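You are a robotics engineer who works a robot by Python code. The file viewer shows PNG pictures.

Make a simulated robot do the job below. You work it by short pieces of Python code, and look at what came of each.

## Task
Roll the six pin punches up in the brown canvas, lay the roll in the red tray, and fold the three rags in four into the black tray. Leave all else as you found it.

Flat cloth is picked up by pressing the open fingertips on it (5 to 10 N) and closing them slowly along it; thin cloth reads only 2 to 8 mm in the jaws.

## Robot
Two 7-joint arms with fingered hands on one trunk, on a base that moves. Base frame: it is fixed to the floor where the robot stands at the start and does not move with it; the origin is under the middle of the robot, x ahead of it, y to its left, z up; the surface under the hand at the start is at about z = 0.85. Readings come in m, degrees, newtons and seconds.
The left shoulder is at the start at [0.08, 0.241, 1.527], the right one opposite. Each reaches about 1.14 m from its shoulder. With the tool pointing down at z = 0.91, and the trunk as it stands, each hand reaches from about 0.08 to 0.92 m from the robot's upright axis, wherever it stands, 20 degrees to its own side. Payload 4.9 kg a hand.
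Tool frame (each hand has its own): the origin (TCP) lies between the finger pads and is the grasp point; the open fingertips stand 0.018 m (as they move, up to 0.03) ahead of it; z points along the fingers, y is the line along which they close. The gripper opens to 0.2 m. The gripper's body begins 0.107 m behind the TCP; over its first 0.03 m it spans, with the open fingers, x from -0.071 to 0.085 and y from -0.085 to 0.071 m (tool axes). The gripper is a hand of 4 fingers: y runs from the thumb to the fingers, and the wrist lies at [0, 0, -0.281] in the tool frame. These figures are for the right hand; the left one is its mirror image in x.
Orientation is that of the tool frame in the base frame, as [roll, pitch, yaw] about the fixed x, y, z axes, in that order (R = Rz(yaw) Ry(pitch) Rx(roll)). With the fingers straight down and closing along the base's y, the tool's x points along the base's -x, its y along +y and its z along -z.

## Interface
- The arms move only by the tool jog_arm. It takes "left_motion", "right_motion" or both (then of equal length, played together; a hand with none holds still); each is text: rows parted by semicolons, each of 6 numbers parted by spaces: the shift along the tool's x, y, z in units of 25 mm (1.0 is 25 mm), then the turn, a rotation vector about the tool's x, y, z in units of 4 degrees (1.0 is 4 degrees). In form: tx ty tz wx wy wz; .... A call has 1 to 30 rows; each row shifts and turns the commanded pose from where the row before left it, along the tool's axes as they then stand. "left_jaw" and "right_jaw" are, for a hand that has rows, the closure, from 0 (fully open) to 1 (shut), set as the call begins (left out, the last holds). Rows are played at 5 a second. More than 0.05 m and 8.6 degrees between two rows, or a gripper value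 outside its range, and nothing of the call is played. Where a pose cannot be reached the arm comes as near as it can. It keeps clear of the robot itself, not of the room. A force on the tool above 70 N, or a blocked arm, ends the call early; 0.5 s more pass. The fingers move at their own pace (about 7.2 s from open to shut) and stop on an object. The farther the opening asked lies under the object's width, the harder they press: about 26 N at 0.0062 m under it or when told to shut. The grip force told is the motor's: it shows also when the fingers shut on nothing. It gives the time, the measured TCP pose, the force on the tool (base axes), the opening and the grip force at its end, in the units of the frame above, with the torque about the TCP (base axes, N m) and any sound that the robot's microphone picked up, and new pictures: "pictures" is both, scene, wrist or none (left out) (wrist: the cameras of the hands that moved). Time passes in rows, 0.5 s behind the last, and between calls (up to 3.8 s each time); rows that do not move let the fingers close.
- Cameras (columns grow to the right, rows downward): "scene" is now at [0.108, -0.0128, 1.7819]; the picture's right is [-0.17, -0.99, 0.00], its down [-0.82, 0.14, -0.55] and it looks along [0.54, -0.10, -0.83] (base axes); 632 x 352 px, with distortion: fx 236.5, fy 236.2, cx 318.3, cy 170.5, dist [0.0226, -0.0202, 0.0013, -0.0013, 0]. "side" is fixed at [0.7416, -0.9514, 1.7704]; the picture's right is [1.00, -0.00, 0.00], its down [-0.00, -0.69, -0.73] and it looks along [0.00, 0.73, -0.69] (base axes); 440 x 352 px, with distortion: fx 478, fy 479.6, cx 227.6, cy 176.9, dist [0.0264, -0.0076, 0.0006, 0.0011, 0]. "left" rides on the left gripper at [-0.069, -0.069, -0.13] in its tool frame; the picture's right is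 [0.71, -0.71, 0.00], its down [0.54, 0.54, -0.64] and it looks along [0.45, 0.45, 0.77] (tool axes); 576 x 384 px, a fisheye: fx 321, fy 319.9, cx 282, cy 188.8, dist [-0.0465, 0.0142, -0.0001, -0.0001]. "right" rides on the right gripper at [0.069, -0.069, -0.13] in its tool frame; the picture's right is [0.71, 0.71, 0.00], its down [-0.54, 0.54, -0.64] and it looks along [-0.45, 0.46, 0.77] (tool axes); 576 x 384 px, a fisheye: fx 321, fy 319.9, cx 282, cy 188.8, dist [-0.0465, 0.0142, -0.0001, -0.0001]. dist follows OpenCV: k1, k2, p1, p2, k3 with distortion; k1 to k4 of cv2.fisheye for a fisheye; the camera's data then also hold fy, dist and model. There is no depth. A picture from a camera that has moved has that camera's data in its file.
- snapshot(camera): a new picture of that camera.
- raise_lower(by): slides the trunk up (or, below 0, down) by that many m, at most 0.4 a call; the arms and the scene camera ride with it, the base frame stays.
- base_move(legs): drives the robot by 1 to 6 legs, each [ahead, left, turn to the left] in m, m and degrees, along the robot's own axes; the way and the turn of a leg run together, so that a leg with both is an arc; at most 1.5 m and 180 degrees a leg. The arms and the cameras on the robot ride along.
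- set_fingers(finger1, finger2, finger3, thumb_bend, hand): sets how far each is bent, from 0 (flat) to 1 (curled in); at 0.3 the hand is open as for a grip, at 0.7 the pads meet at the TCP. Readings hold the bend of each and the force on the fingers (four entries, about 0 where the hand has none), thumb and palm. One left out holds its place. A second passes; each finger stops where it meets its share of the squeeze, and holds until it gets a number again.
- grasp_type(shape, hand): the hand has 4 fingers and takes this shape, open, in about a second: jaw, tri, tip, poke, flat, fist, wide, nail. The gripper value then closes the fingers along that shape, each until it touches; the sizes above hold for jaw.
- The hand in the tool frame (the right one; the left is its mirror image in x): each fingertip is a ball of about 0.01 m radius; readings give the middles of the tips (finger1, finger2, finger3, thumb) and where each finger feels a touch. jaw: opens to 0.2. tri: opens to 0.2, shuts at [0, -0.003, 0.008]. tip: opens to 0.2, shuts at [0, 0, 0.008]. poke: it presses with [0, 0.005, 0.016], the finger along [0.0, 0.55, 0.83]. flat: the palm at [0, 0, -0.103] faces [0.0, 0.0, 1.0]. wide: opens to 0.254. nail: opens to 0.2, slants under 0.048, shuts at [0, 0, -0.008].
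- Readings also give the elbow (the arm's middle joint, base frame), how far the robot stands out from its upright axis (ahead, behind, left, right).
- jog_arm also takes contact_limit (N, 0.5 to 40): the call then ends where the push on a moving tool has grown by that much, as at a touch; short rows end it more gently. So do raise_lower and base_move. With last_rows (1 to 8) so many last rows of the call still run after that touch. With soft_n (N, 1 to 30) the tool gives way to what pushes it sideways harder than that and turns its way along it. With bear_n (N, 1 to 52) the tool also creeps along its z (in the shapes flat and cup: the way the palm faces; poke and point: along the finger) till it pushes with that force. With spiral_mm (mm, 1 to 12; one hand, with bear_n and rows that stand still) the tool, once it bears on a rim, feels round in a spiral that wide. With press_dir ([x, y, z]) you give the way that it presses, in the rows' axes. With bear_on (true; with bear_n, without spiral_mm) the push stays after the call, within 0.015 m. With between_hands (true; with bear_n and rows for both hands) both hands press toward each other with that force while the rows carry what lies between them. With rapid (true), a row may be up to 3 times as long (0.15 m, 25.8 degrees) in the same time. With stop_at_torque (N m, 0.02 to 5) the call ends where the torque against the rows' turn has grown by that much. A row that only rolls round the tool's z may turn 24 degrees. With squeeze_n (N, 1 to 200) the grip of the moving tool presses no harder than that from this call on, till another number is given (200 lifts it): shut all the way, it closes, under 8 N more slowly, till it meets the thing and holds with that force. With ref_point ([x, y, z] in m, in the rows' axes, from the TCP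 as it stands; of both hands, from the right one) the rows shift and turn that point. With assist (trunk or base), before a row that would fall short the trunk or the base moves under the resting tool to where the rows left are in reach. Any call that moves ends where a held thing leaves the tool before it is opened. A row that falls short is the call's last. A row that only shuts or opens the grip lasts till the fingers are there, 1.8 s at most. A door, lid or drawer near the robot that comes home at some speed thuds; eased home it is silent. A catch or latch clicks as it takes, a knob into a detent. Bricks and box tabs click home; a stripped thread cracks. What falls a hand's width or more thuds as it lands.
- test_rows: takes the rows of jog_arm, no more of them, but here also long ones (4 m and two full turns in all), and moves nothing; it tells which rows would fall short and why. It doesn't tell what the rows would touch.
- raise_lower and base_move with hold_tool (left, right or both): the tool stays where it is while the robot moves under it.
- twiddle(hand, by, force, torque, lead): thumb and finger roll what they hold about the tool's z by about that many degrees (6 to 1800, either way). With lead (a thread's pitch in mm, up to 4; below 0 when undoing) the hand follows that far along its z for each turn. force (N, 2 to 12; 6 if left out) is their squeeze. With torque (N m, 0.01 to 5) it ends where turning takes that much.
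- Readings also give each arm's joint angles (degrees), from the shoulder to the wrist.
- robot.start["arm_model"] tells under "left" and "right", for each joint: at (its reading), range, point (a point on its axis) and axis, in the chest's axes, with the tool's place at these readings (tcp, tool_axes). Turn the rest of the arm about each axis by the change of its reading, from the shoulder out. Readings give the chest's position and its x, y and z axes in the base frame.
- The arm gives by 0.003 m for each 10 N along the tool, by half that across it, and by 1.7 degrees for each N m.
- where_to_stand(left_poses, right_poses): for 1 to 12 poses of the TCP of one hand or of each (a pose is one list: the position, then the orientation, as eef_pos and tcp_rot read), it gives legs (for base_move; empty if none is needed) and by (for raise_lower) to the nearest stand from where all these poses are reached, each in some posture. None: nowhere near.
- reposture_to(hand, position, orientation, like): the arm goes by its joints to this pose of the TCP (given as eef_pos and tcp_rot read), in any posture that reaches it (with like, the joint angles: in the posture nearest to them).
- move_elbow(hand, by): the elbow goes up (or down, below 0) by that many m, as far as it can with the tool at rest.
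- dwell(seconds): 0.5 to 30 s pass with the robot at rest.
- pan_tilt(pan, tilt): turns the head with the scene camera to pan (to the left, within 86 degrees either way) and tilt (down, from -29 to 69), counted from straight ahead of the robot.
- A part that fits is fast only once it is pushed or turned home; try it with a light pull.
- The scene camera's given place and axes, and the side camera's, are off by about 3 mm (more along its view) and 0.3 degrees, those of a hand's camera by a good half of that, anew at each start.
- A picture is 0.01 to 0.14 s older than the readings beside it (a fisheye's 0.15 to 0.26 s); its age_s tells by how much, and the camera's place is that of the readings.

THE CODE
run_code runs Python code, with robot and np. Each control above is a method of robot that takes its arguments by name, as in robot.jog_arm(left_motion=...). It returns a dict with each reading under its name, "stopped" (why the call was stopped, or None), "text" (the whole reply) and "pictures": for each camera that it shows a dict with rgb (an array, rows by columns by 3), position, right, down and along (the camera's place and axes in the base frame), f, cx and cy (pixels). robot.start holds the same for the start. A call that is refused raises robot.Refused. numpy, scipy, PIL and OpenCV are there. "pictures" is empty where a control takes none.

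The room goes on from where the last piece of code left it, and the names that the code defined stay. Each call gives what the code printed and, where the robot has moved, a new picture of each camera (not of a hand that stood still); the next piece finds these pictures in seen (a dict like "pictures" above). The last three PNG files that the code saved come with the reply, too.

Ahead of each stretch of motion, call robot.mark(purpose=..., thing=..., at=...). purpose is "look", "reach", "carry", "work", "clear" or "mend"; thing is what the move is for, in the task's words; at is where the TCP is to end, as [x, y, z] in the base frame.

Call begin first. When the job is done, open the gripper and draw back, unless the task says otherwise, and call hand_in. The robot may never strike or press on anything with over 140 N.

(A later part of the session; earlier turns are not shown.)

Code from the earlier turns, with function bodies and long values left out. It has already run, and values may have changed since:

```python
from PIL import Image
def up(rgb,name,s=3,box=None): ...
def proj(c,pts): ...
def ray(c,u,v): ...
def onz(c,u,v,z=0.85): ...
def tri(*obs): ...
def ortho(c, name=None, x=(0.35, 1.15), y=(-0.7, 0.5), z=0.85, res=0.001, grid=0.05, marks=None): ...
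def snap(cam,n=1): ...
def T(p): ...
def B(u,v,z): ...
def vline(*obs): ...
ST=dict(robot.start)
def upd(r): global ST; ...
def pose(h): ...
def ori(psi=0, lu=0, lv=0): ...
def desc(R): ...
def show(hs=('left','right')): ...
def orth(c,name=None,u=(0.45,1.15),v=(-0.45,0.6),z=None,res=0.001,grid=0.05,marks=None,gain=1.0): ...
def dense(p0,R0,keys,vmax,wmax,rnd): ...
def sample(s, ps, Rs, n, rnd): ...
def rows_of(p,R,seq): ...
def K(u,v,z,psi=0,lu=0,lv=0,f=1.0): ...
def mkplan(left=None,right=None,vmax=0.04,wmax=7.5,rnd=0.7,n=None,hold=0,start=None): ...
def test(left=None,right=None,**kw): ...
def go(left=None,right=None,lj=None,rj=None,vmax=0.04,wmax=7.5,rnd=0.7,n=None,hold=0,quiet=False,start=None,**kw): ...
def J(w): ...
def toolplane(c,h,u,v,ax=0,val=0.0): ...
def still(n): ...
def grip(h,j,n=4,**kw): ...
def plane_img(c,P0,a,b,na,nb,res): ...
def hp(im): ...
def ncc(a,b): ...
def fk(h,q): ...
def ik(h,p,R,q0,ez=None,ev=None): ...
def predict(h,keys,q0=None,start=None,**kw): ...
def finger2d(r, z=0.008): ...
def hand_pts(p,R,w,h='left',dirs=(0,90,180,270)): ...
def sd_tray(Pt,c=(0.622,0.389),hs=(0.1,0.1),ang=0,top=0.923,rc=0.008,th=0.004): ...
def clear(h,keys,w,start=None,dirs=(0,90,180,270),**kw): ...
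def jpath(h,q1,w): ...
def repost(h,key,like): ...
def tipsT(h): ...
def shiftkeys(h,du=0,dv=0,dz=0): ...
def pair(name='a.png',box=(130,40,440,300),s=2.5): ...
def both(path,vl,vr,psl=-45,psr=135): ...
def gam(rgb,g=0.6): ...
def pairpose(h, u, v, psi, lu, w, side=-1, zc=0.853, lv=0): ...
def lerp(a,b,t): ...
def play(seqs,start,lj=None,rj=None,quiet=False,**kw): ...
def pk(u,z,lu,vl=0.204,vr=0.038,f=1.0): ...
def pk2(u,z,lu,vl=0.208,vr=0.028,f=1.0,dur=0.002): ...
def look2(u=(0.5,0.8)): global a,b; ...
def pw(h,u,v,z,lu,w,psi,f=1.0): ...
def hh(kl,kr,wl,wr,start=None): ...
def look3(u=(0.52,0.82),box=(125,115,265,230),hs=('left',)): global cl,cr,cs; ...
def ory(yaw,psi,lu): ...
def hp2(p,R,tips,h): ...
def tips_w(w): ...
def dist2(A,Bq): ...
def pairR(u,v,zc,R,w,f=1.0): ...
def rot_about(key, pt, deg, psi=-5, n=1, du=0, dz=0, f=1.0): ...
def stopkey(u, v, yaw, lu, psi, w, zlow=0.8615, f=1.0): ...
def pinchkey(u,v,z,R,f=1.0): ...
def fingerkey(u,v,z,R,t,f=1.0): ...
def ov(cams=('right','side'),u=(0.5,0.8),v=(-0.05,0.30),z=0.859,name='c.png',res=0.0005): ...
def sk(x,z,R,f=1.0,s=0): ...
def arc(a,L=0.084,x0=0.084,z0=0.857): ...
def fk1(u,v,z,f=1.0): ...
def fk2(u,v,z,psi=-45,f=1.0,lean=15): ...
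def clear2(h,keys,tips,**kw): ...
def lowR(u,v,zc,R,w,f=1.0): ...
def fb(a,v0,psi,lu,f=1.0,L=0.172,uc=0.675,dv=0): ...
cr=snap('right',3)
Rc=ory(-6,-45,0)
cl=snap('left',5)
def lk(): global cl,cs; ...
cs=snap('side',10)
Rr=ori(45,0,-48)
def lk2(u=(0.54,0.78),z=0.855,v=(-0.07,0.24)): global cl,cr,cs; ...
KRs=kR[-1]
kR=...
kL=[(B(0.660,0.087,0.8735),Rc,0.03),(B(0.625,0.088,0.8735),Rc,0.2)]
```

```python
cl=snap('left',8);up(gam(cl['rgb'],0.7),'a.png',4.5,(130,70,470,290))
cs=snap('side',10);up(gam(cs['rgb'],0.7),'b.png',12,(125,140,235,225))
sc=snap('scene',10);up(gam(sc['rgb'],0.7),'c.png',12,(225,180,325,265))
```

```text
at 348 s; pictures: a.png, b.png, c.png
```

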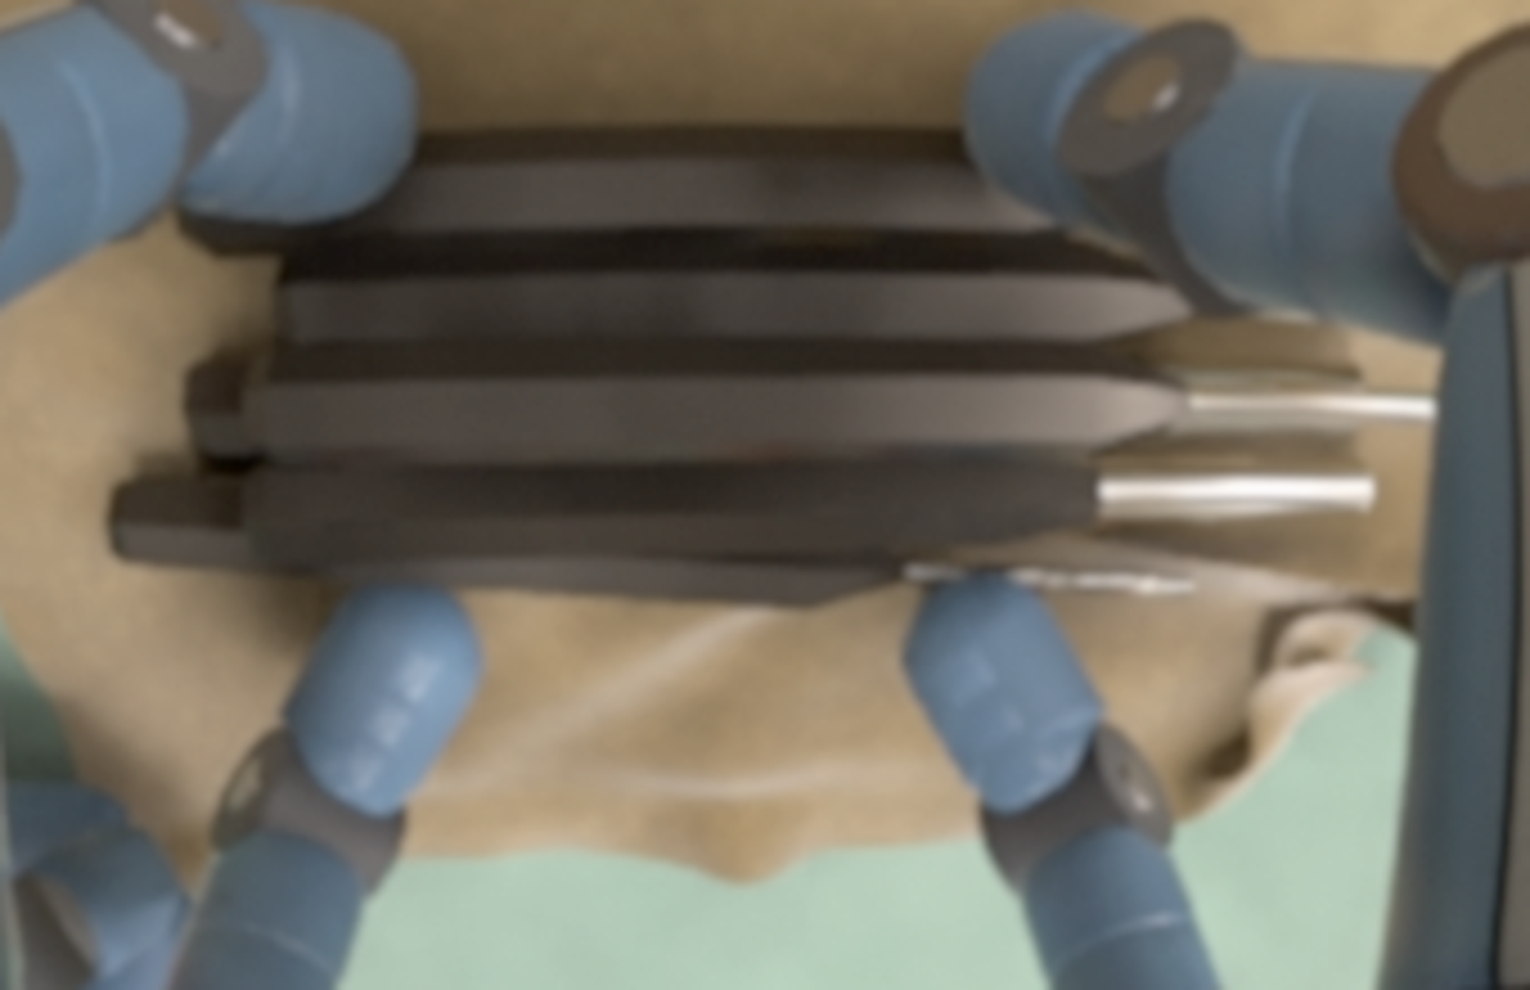

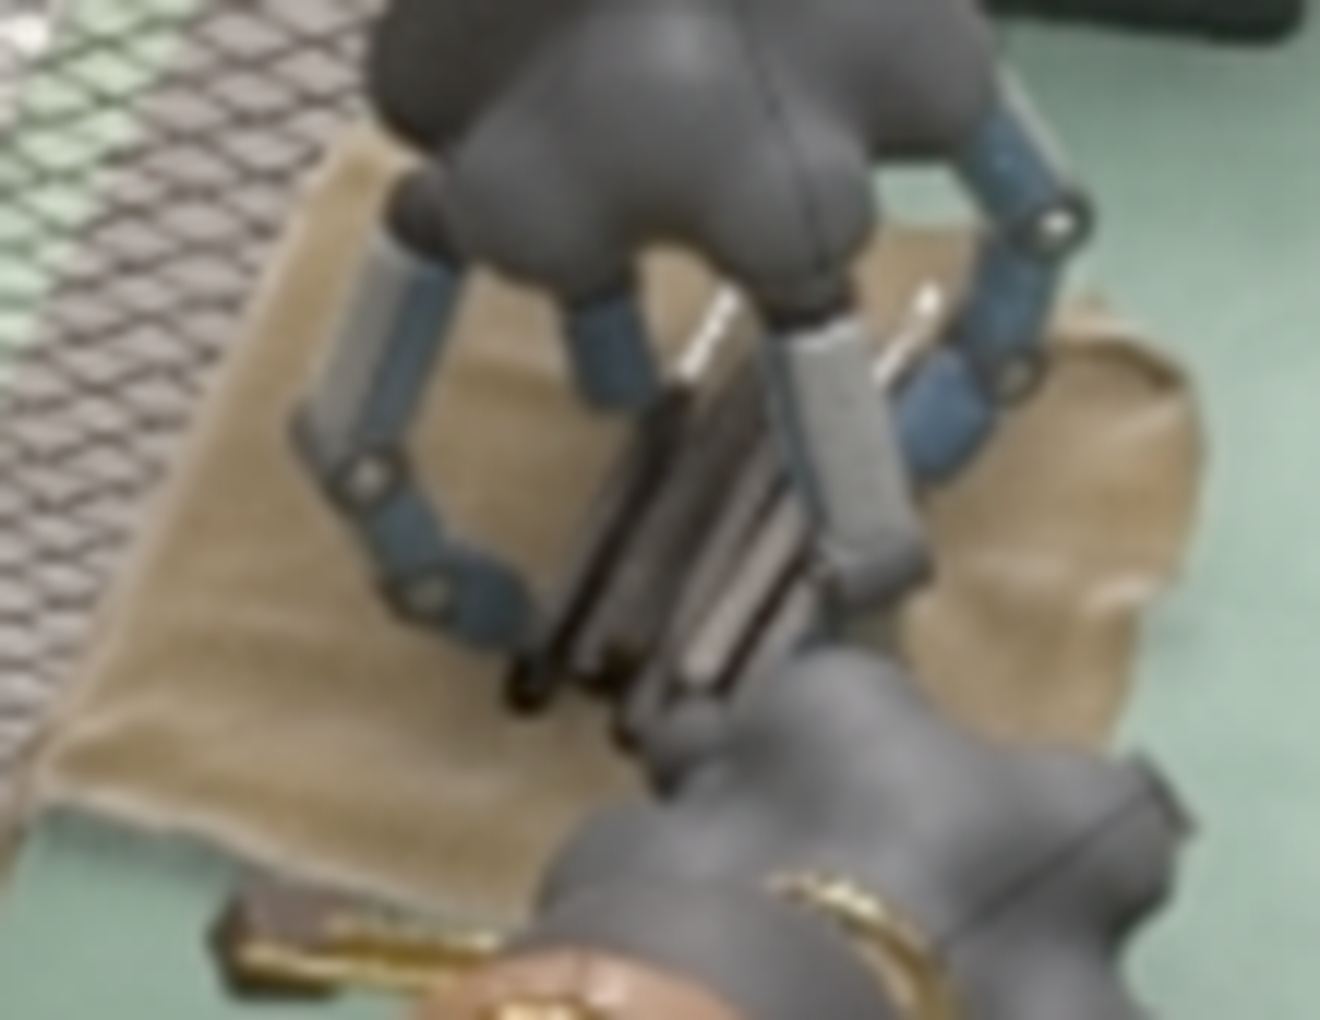

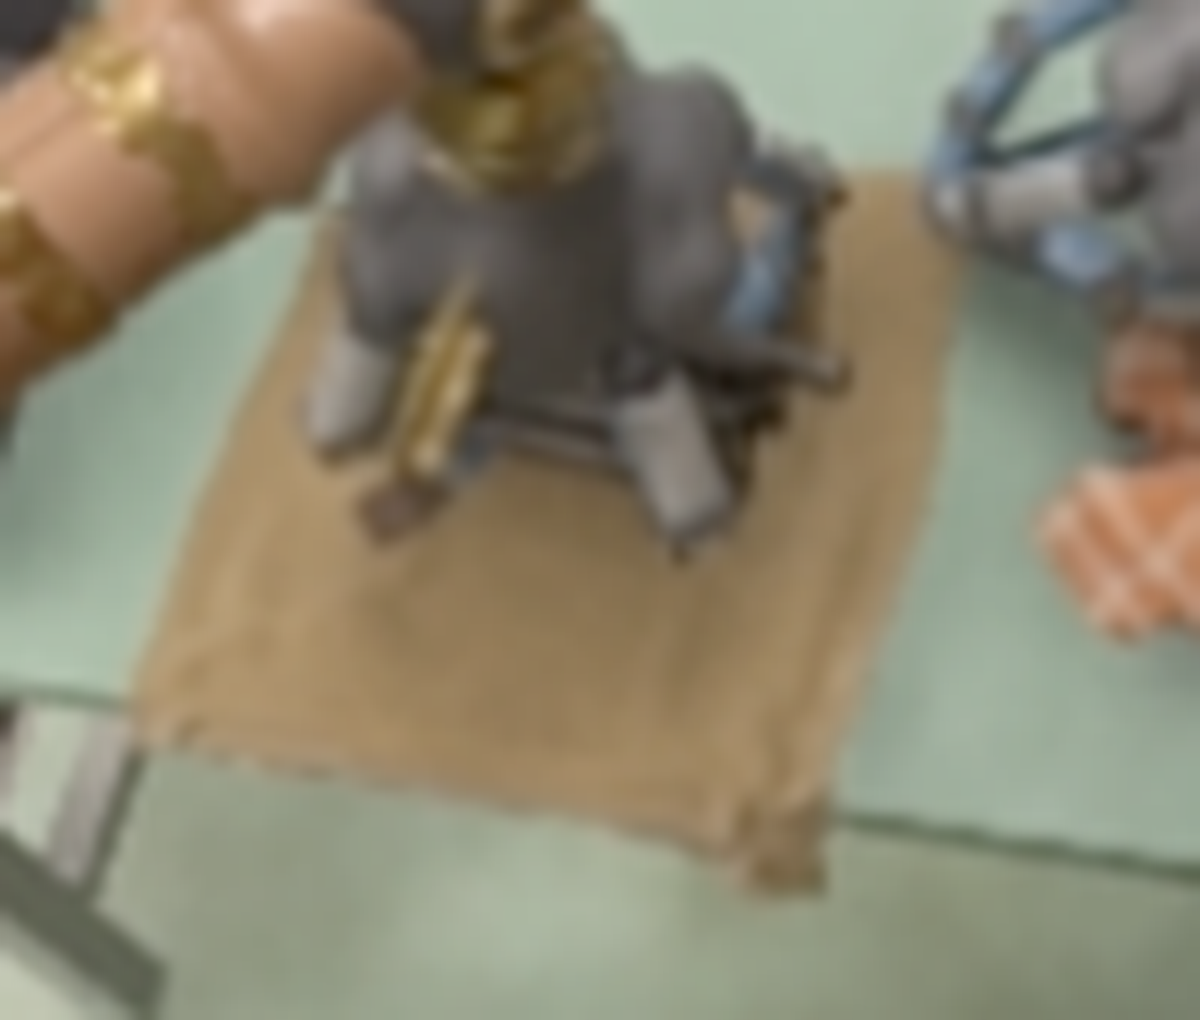

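```python
Rc2=ory(-3,-45,0)
kL=[(B(0.629,0.086,0.8733),Rc,0.2),(B(0.628,0.072,0.8733),Rc,0.3),(B(0.610,0.072,0.8733),Rc2,0.2)]
r=go(left=kL)
r=grip('left',J(0.080),2)
lk2(u=(0.5,0.78));print(tipsT('left'),ST['left_touch'])
```

```text
t 349.9 stopped None
left uvz [0.6101 0.0723 0.8734] psi,lu,lv [-48.   -0.1   0. ] F [2.9, -1.7, 1.0] w 0.0878 grip 0.1 ff [0.0, 0.8, 1.2, 0.1, 0.0, 0.0] 
    elbow [0.274  0.3212 1.158 ] q [53.1, 35.3, -105.0, 105.8, 33.8, -94.2, -7.9]
    err left [0.0001 0.0003 0.0001] 0.14 rows 6
    ["left joints allow a turn about the tool's z of: [210.0, -210.0]", 'stops so far: 1']
t 351.1 stopped None
left uvz [0.6094 0.0723 0.8738] psi,lu,lv [-47.9   0.1   0.1] F [-0.1, -1.4, 2.0] w 0.0769 grip 4.5 ff [2.9, 2.7, 0.1, 0.1, 1.4, 0.0] 
    elbow [0.2741 0.3202 1.158 ] q [53.0, 35.3, -104.9, 105.7, 34.0, -94.4, -7.8]
   tips [[-0.0467, -0.0009, 0.0066], [0.001, 0.0446, 0.0072], [0.0438, -0.0004, 0.0068], [-0.0002, -0.0455, 0.0069]]
[array([0.5741, 0.0417, 0.8673]), array([0.64  , 0.0399, 0.8666]), array([0.6416, 0.102 , 0.8669]), array([0.5787, 0.1059, 0.8669])] [[-0.0418, 0.0046, 0.014], [-0.0037, 0.0405, 0.014], None, [0.0047, -0.0412, 0.0127]]
at 351 s; pictures: scene, left, side, a.png, c.png
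```

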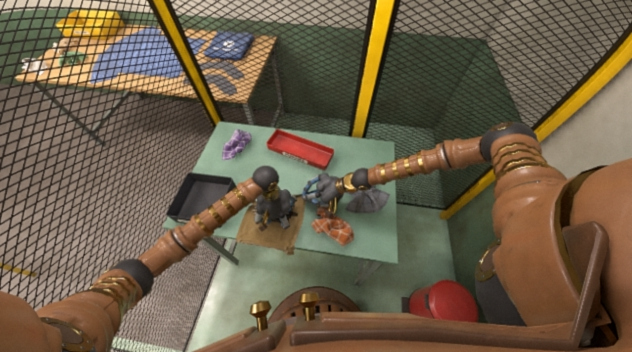

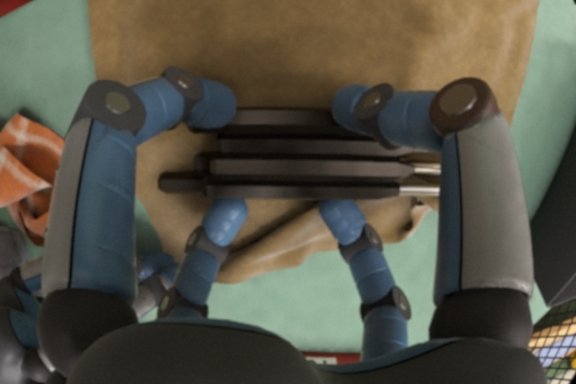

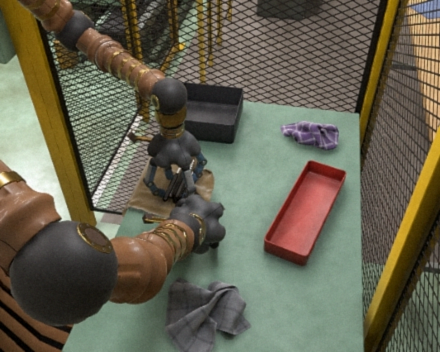

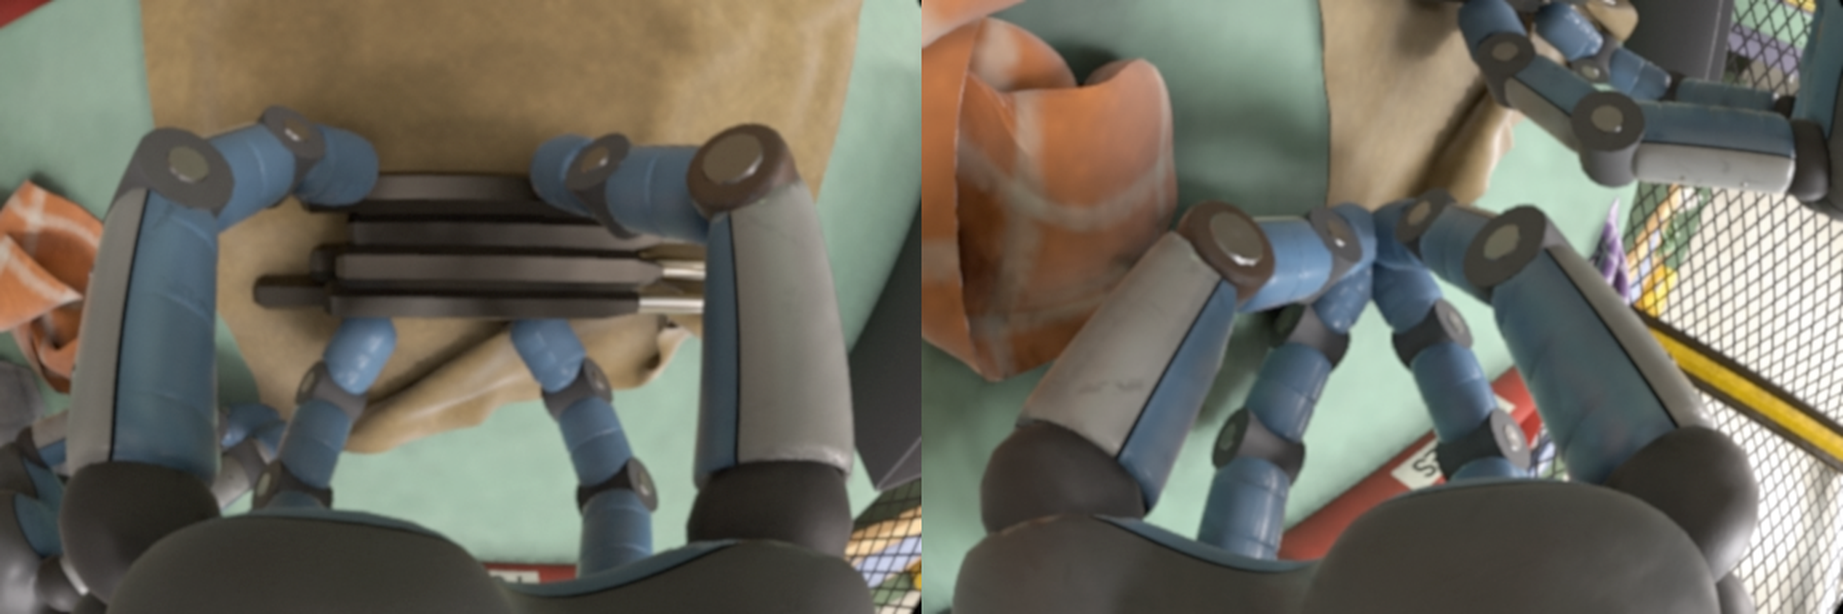

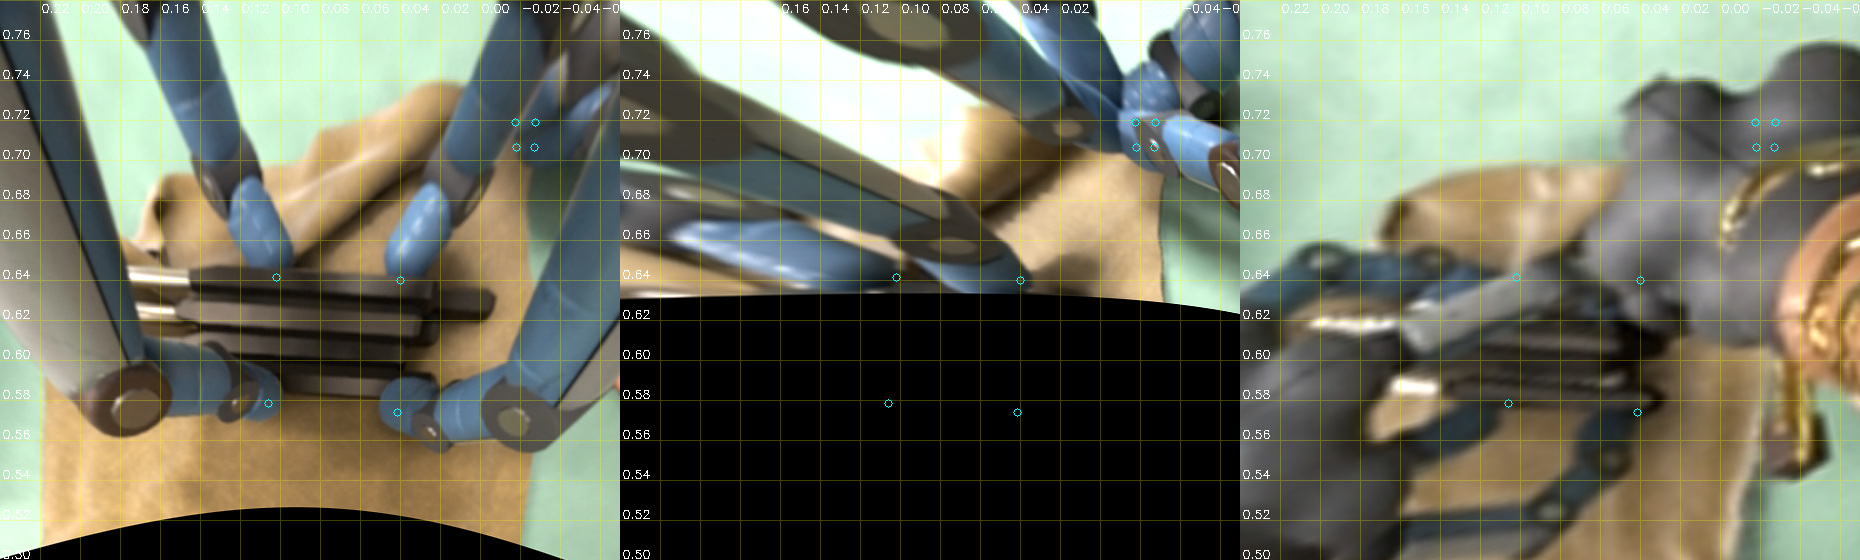

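```python
cs=snap('side',10);up(gam(cs['rgb'],0.7),'b.png',12,(120,140,230,225))
sc=snap('scene',10);up(gam(sc['rgb'],0.7),'c.png',12,(225,180,325,265))
cl=snap('left',8);up(gam(cl['rgb'],0.7),'a.png',3,(60,0,576,300))
```

```text
at 351 s; pictures: b.png, c.png, a.png
```

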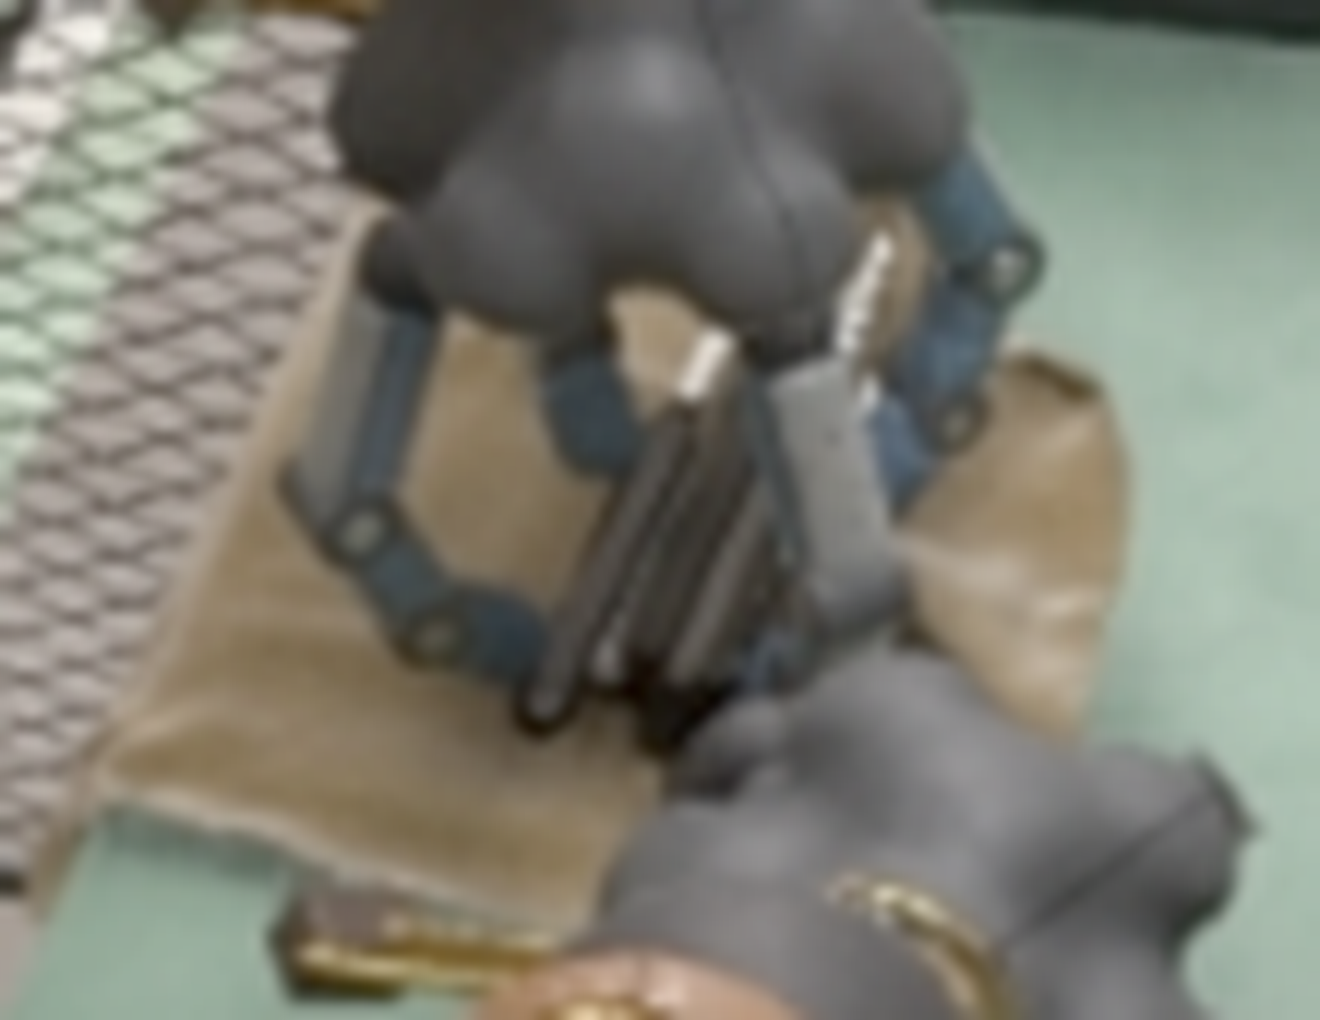

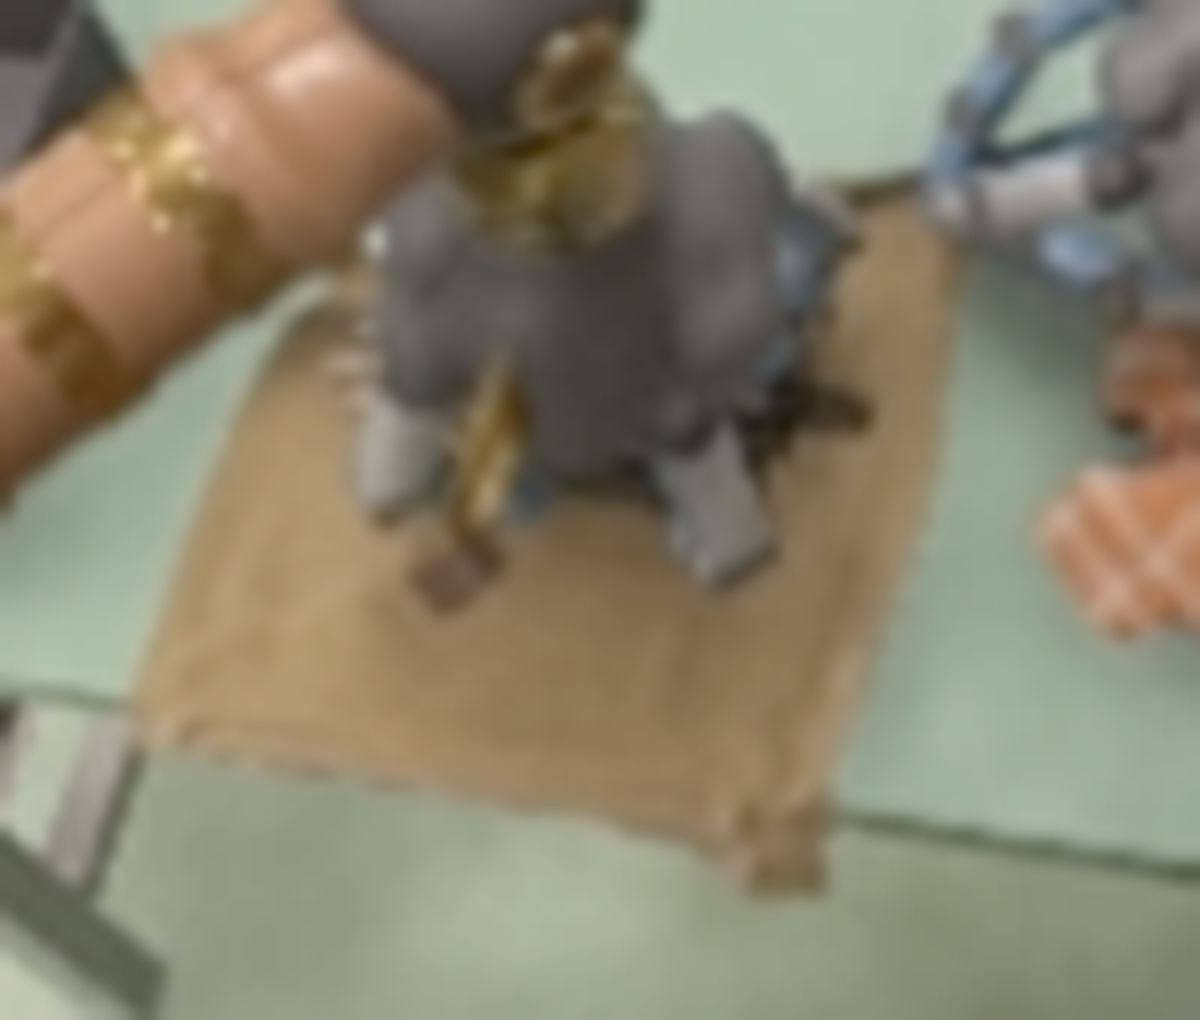

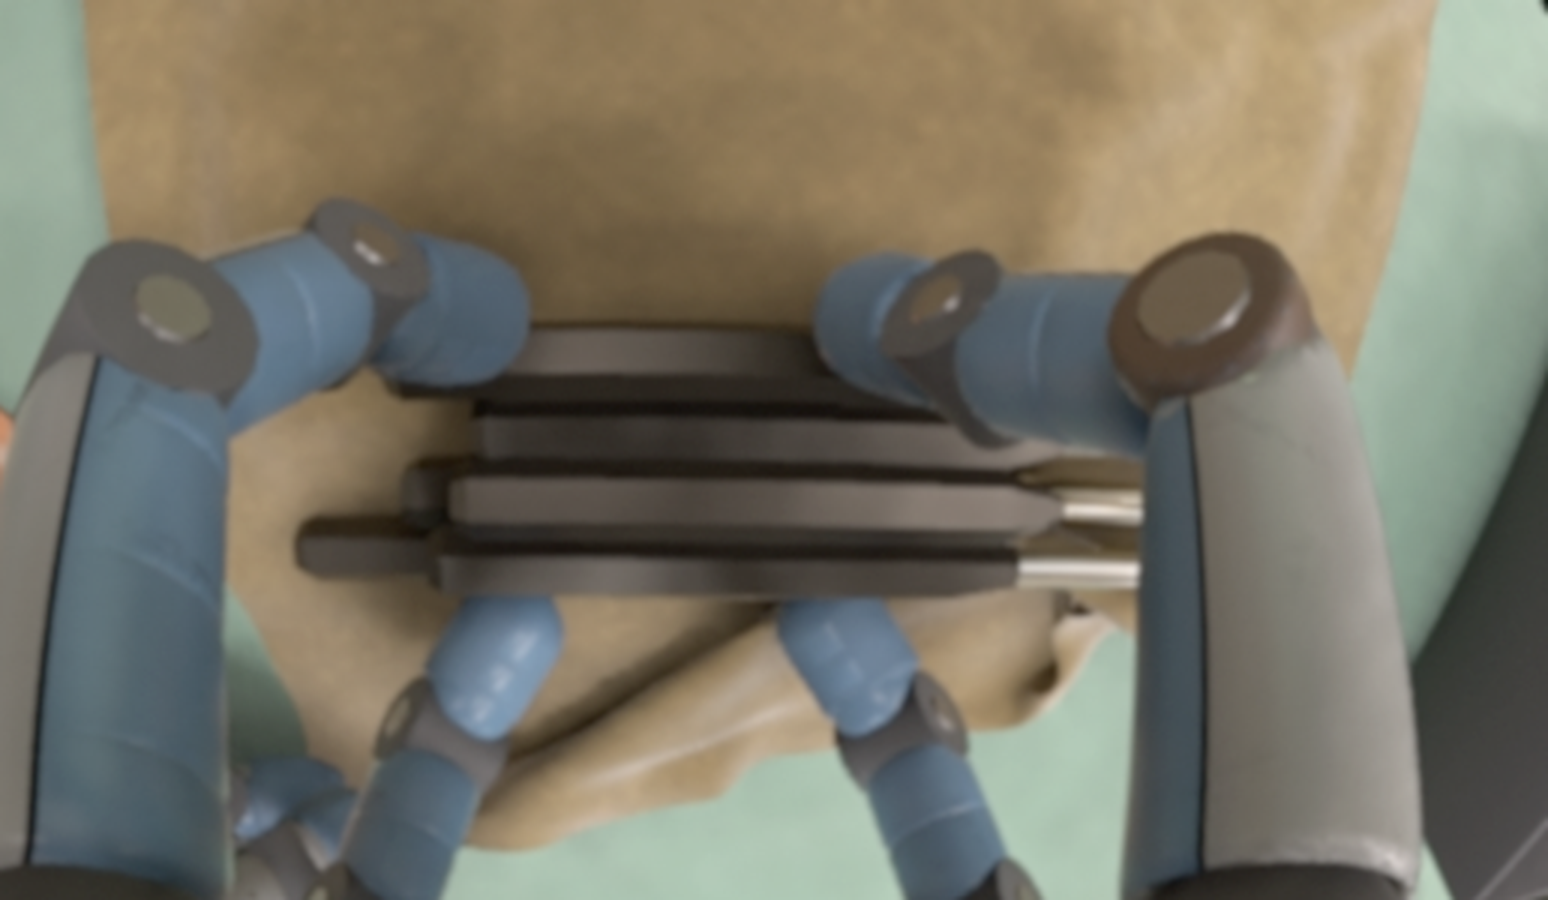

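```python
kL=[(B(0.611,0.089,0.8733),Rc2,0.2)]
r=go(left=kL,start={'left':(B(0.610,0.072,0.8733),Rc2)})
lk2(u=(0.5,0.78));print(tipsT('left'),ST['left_touch'])
```

```text
t 352.6 stopped None
left uvz [0.6105 0.0887 0.8736] psi,lu,lv [-47.9   0.2   0.3] F [0.2, -2.2, 4.6] w 0.0739 grip 0.9 ff [1.9, 2.4, 0.3, 0.0, 0.5, 0.0] 
    elbow [0.2686 0.3283 1.162 ] q [54.7, 36.1, -105.2, 105.6, 34.9, -93.7, -9.4]
    err left [-0.0005 -0.0003  0.0003] 0.33 rows 4
    ["left joints allow a turn about the tool's z of: [200.0, -210.0]", 'stops so far: 1']
[array([0.5745, 0.0583, 0.8659]), array([0.6413, 0.0547, 0.865 ]), array([0.6439, 0.119 , 0.8656]), array([0.5805, 0.1225, 0.8654])] [[-0.0422, 0.0042, 0.012], [-0.0043, 0.0411, 0.0134], None, [0.0048, -0.0407, 0.0127]]
at 353 s; pictures: scene, left, side, a.png, c.png
```

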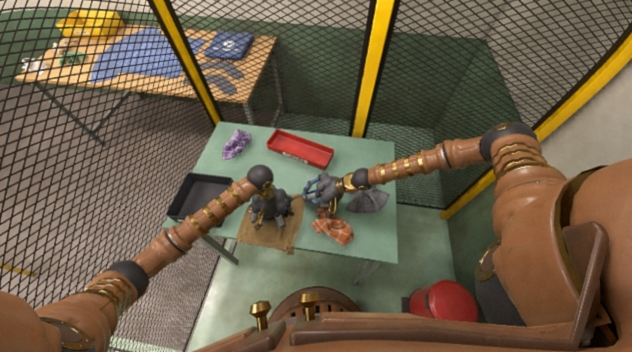

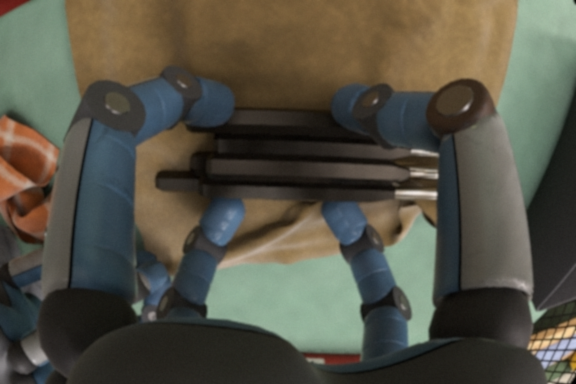

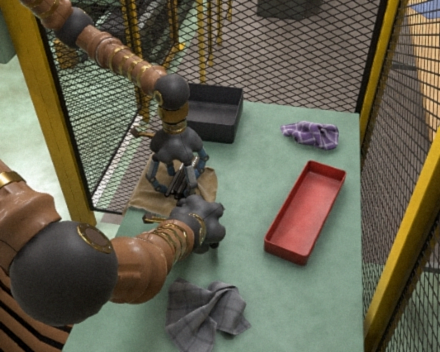

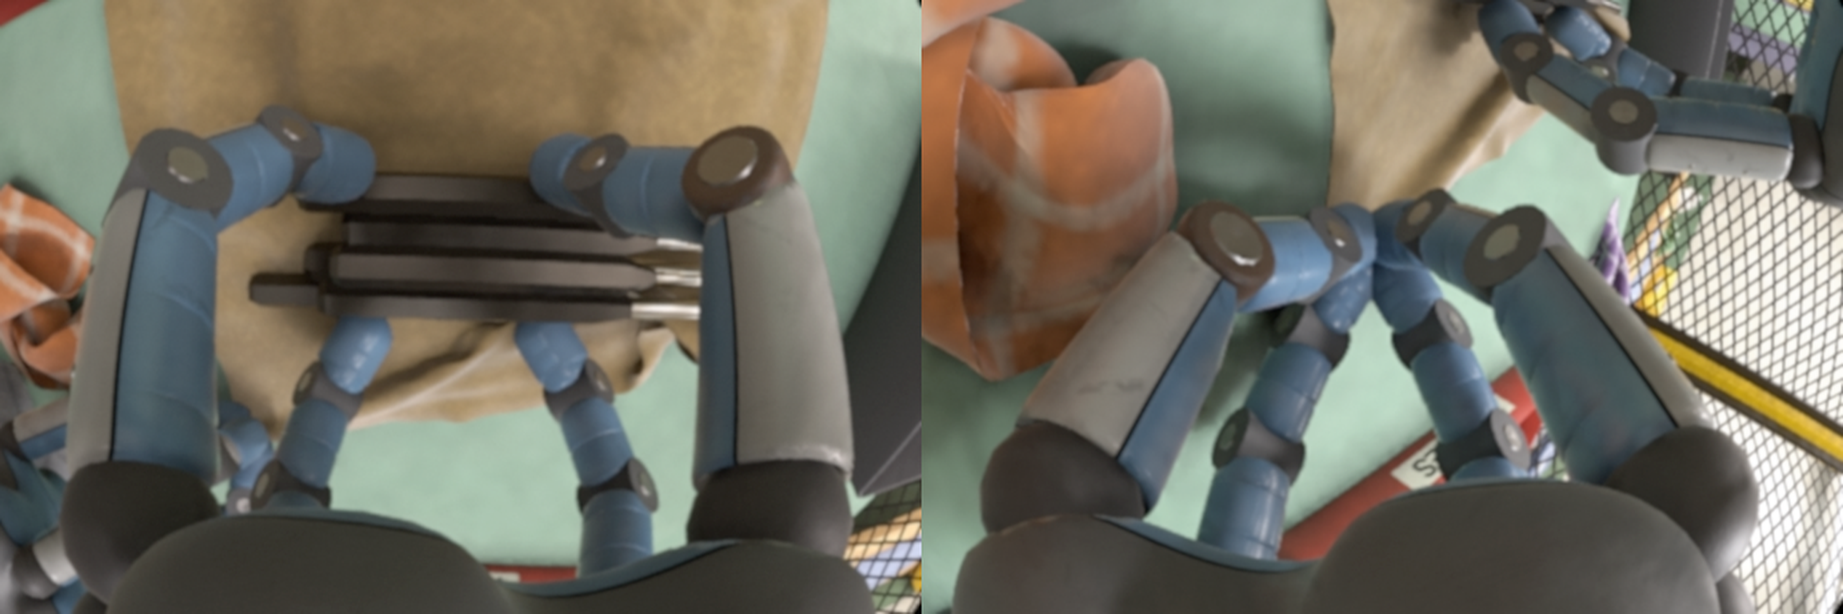

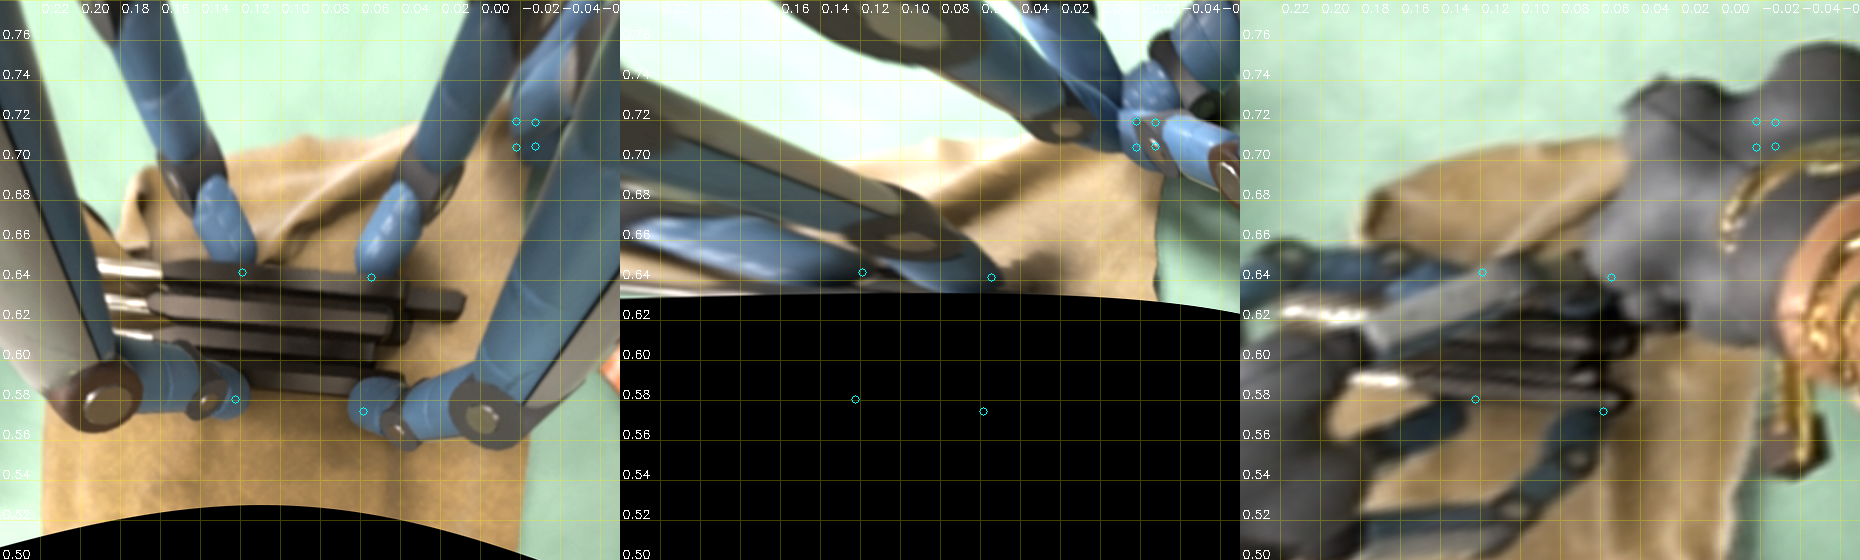

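```python
Rl=ory(-3,-45,8)
robot.mark(purpose='reach',thing='brown canvas',at=list(map(float,B(0.68,0.157,0.869))))
kL=[(B(0.611,0.089,0.875),Rc2,0.04),(B(0.612,0.089,0.905),Rc2,0.4)]
r=go(left=kL,lj=J(0.096),quiet=True)
kL=[(B(0.64,0.115,0.925),Rc2,0.5),pairR(0.673,0.155,0.895,Rl,0.003,0.5)]
r=go(left=kL,lj=J(0.003),n=8)
lk2(u=(0.5,0.78));print(tipsT('left'))
```

```text
t 356.5 stopped None
left uvz [0.666  0.1557 0.9045] psi,lu,lv [-48.2   7.7  -0.6] F [-0.1, -0.8, 0.7] w 0.0515 grip 0.1 ff [0.0, 0.0, 0.1, 0.1, 0.1, 0.1] 
    elbow [0.3311 0.3427 1.197 ] q [44.2, 42.1, -90.9, 94.2, 45.6, -99.3, -16.5]
    err left [-0.0001  0.0003  0.0004] 0.4 rows 8
    ["left joints allow a turn about the tool's z of: [170.0, -220.0]", 'stops so far: 1']
[array([0.639 , 0.1315, 0.8992]), array([0.6874, 0.1307, 0.8928]), array([0.6932, 0.1812, 0.893 ]), array([0.6431, 0.1808, 0.8996])]
at 358 s; pictures: scene, left, side, a.png, c.png
```

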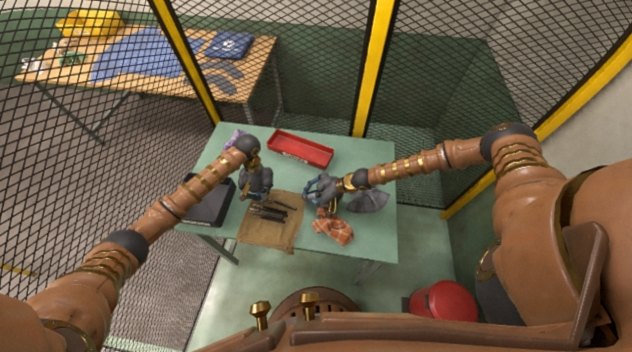

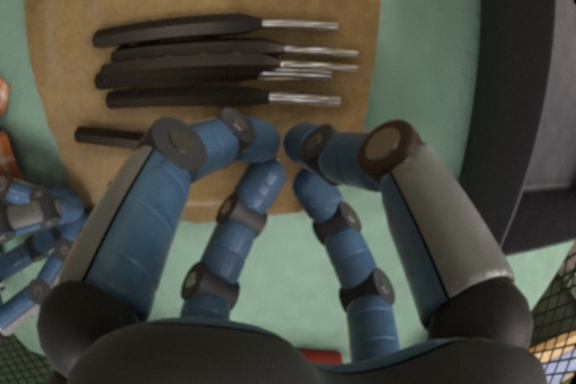

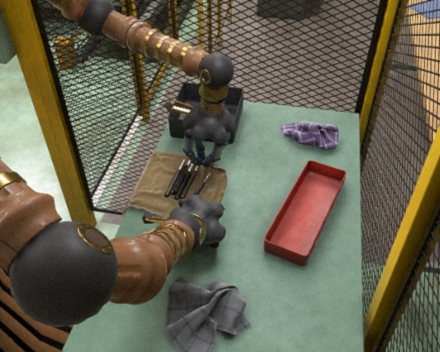

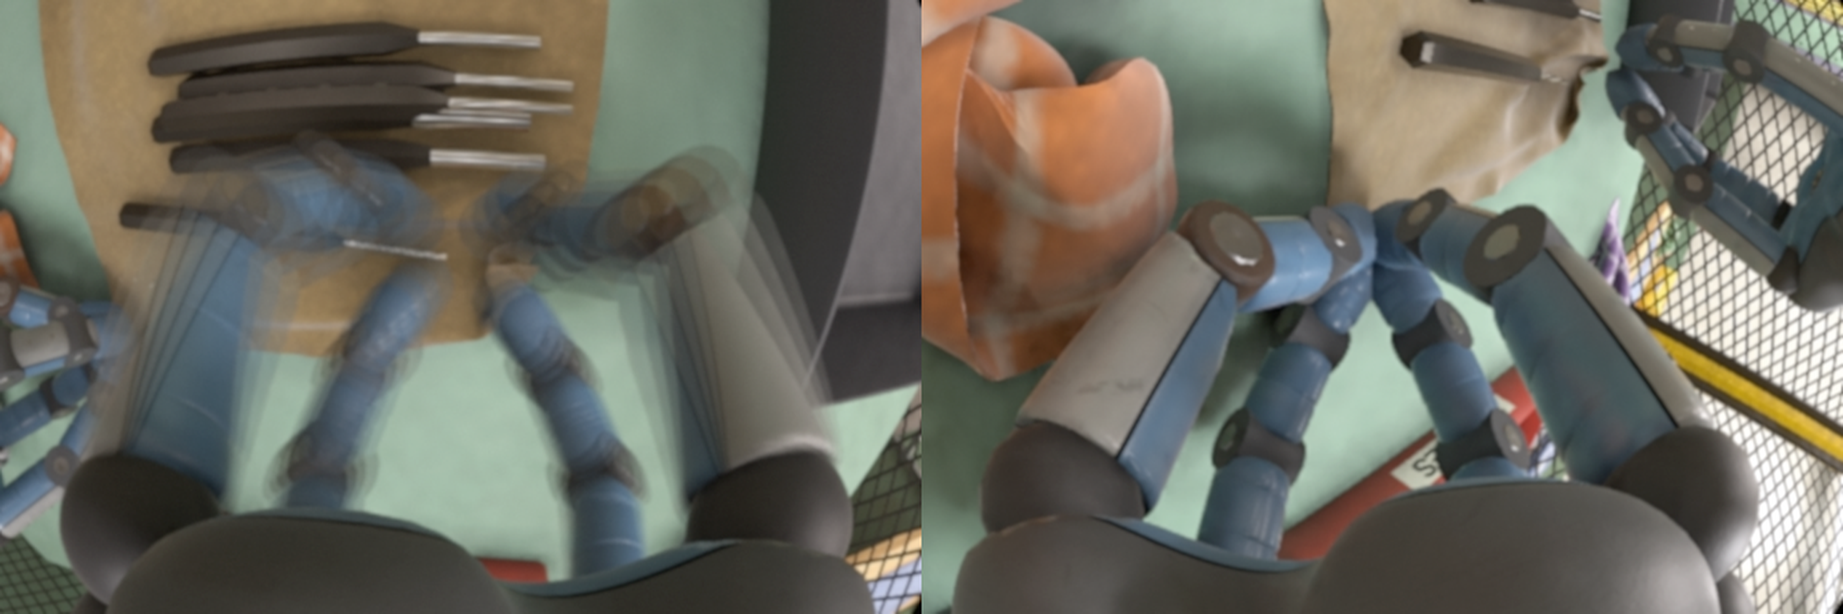

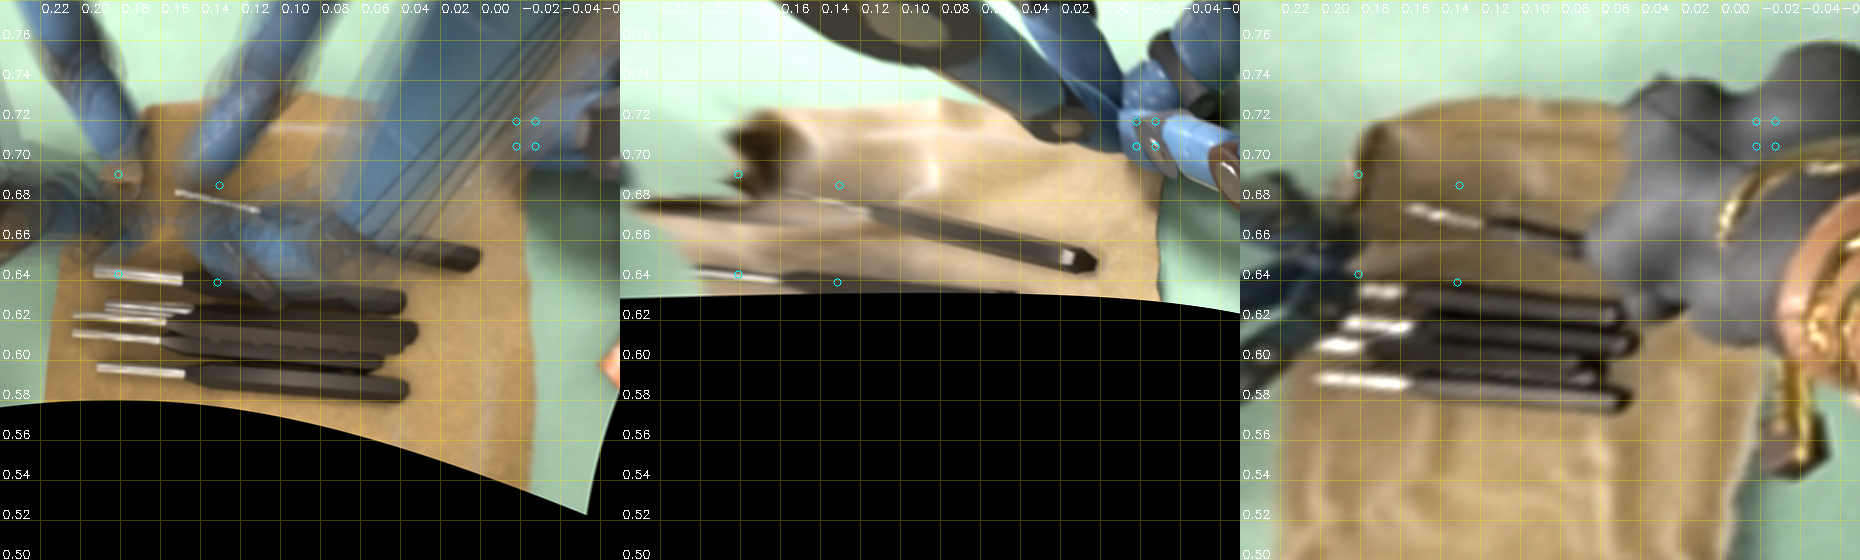

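```python
wp=0.030
Rm=ory(-2,-45,0)
kL=[(B(0.712,0.105,0.903),Rm,0.8),(B(0.718,0.090,0.882),Rm,0.6),(B(0.718,0.090,0.8675),Rm,0.25)]
KRs=pairR(0.712,-0.029,0.8590,Rr,0.003)
kR=[pairR(0.712,-0.031,0.890,Rr,0.003,0.6),K(0.64,-0.06,0.95,45,-10,-30),K(0.56,-0.03,0.95,45,-30,-12)]
st={'right':KRs[:2]}
hh(kL,kR,wp,0.003,st);predict('right',kR,start=st)
robot.mark(purpose='reach',thing='brown canvas',at=list(map(float,kL[-1][0])))
r=go(left=kL,right=kR,lj=J(wp),start=st,hold=1)
lk2(u=(0.52,0.78));print(tipsT('left'))
```

```text
hand-hand mm [109.  96.  89.  83.  78.  66.  63.  71.  72.  72.]
right pred elbow v range -0.5965 -0.4617 end [ 0.5955 -0.4617  1.2039] q [  43.   47. -131.  128.    1.  -95.   71.] maxerr 0.0
t 360.8 stopped None
left uvz [0.719  0.0903 0.8692] psi,lu,lv [-46.9   0.1  -0.2] F [-1.0, -0.9, 6.7] w 0.0314 grip 0.0 ff [0.0, 0.0, 0.0, 0.0, 0.1, 0.0] 
    elbow [0.3617 0.3026 1.187 ] q [34.8, 40.1, -88.7, 88.2, 39.8, -89.5, -11.9]
right uvz [ 0.5604 -0.0305  0.9501] psi,lu,lv [ 45.  -30.1 -12.3] F [-0.7, -0.2, 0.6] w 0.0017 grip 0.0 ff [0.0, 0.0, 0.0, 0.0, 0.0, 0.1] 
    elbow [ 0.5738 -0.473   1.187 ] q [46.7, 43.9, -131.4, 128.2, -1.4, -95.8, 67.0]
    err left [0.001  0.0003 0.0017] 0.25 rows 11
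    err right [ 0.0004 -0.0005  0.0001] 0.28 rows 11
    ["left joints allow a turn about the tool's z of: [180.0, -210.0]", "right joints allow a turn about the tool's z of: [130.0, -300.0]", 'stops so far: 1']
[array([0.7017, 0.0744, 0.8614]), array([0.7354, 0.0728, 0.8616]), array([0.7364, 0.1069, 0.8613]), array([0.7029, 0.1083, 0.8604])]
at 361 s; pictures: scene, right, left, side, a.png, c.png
```

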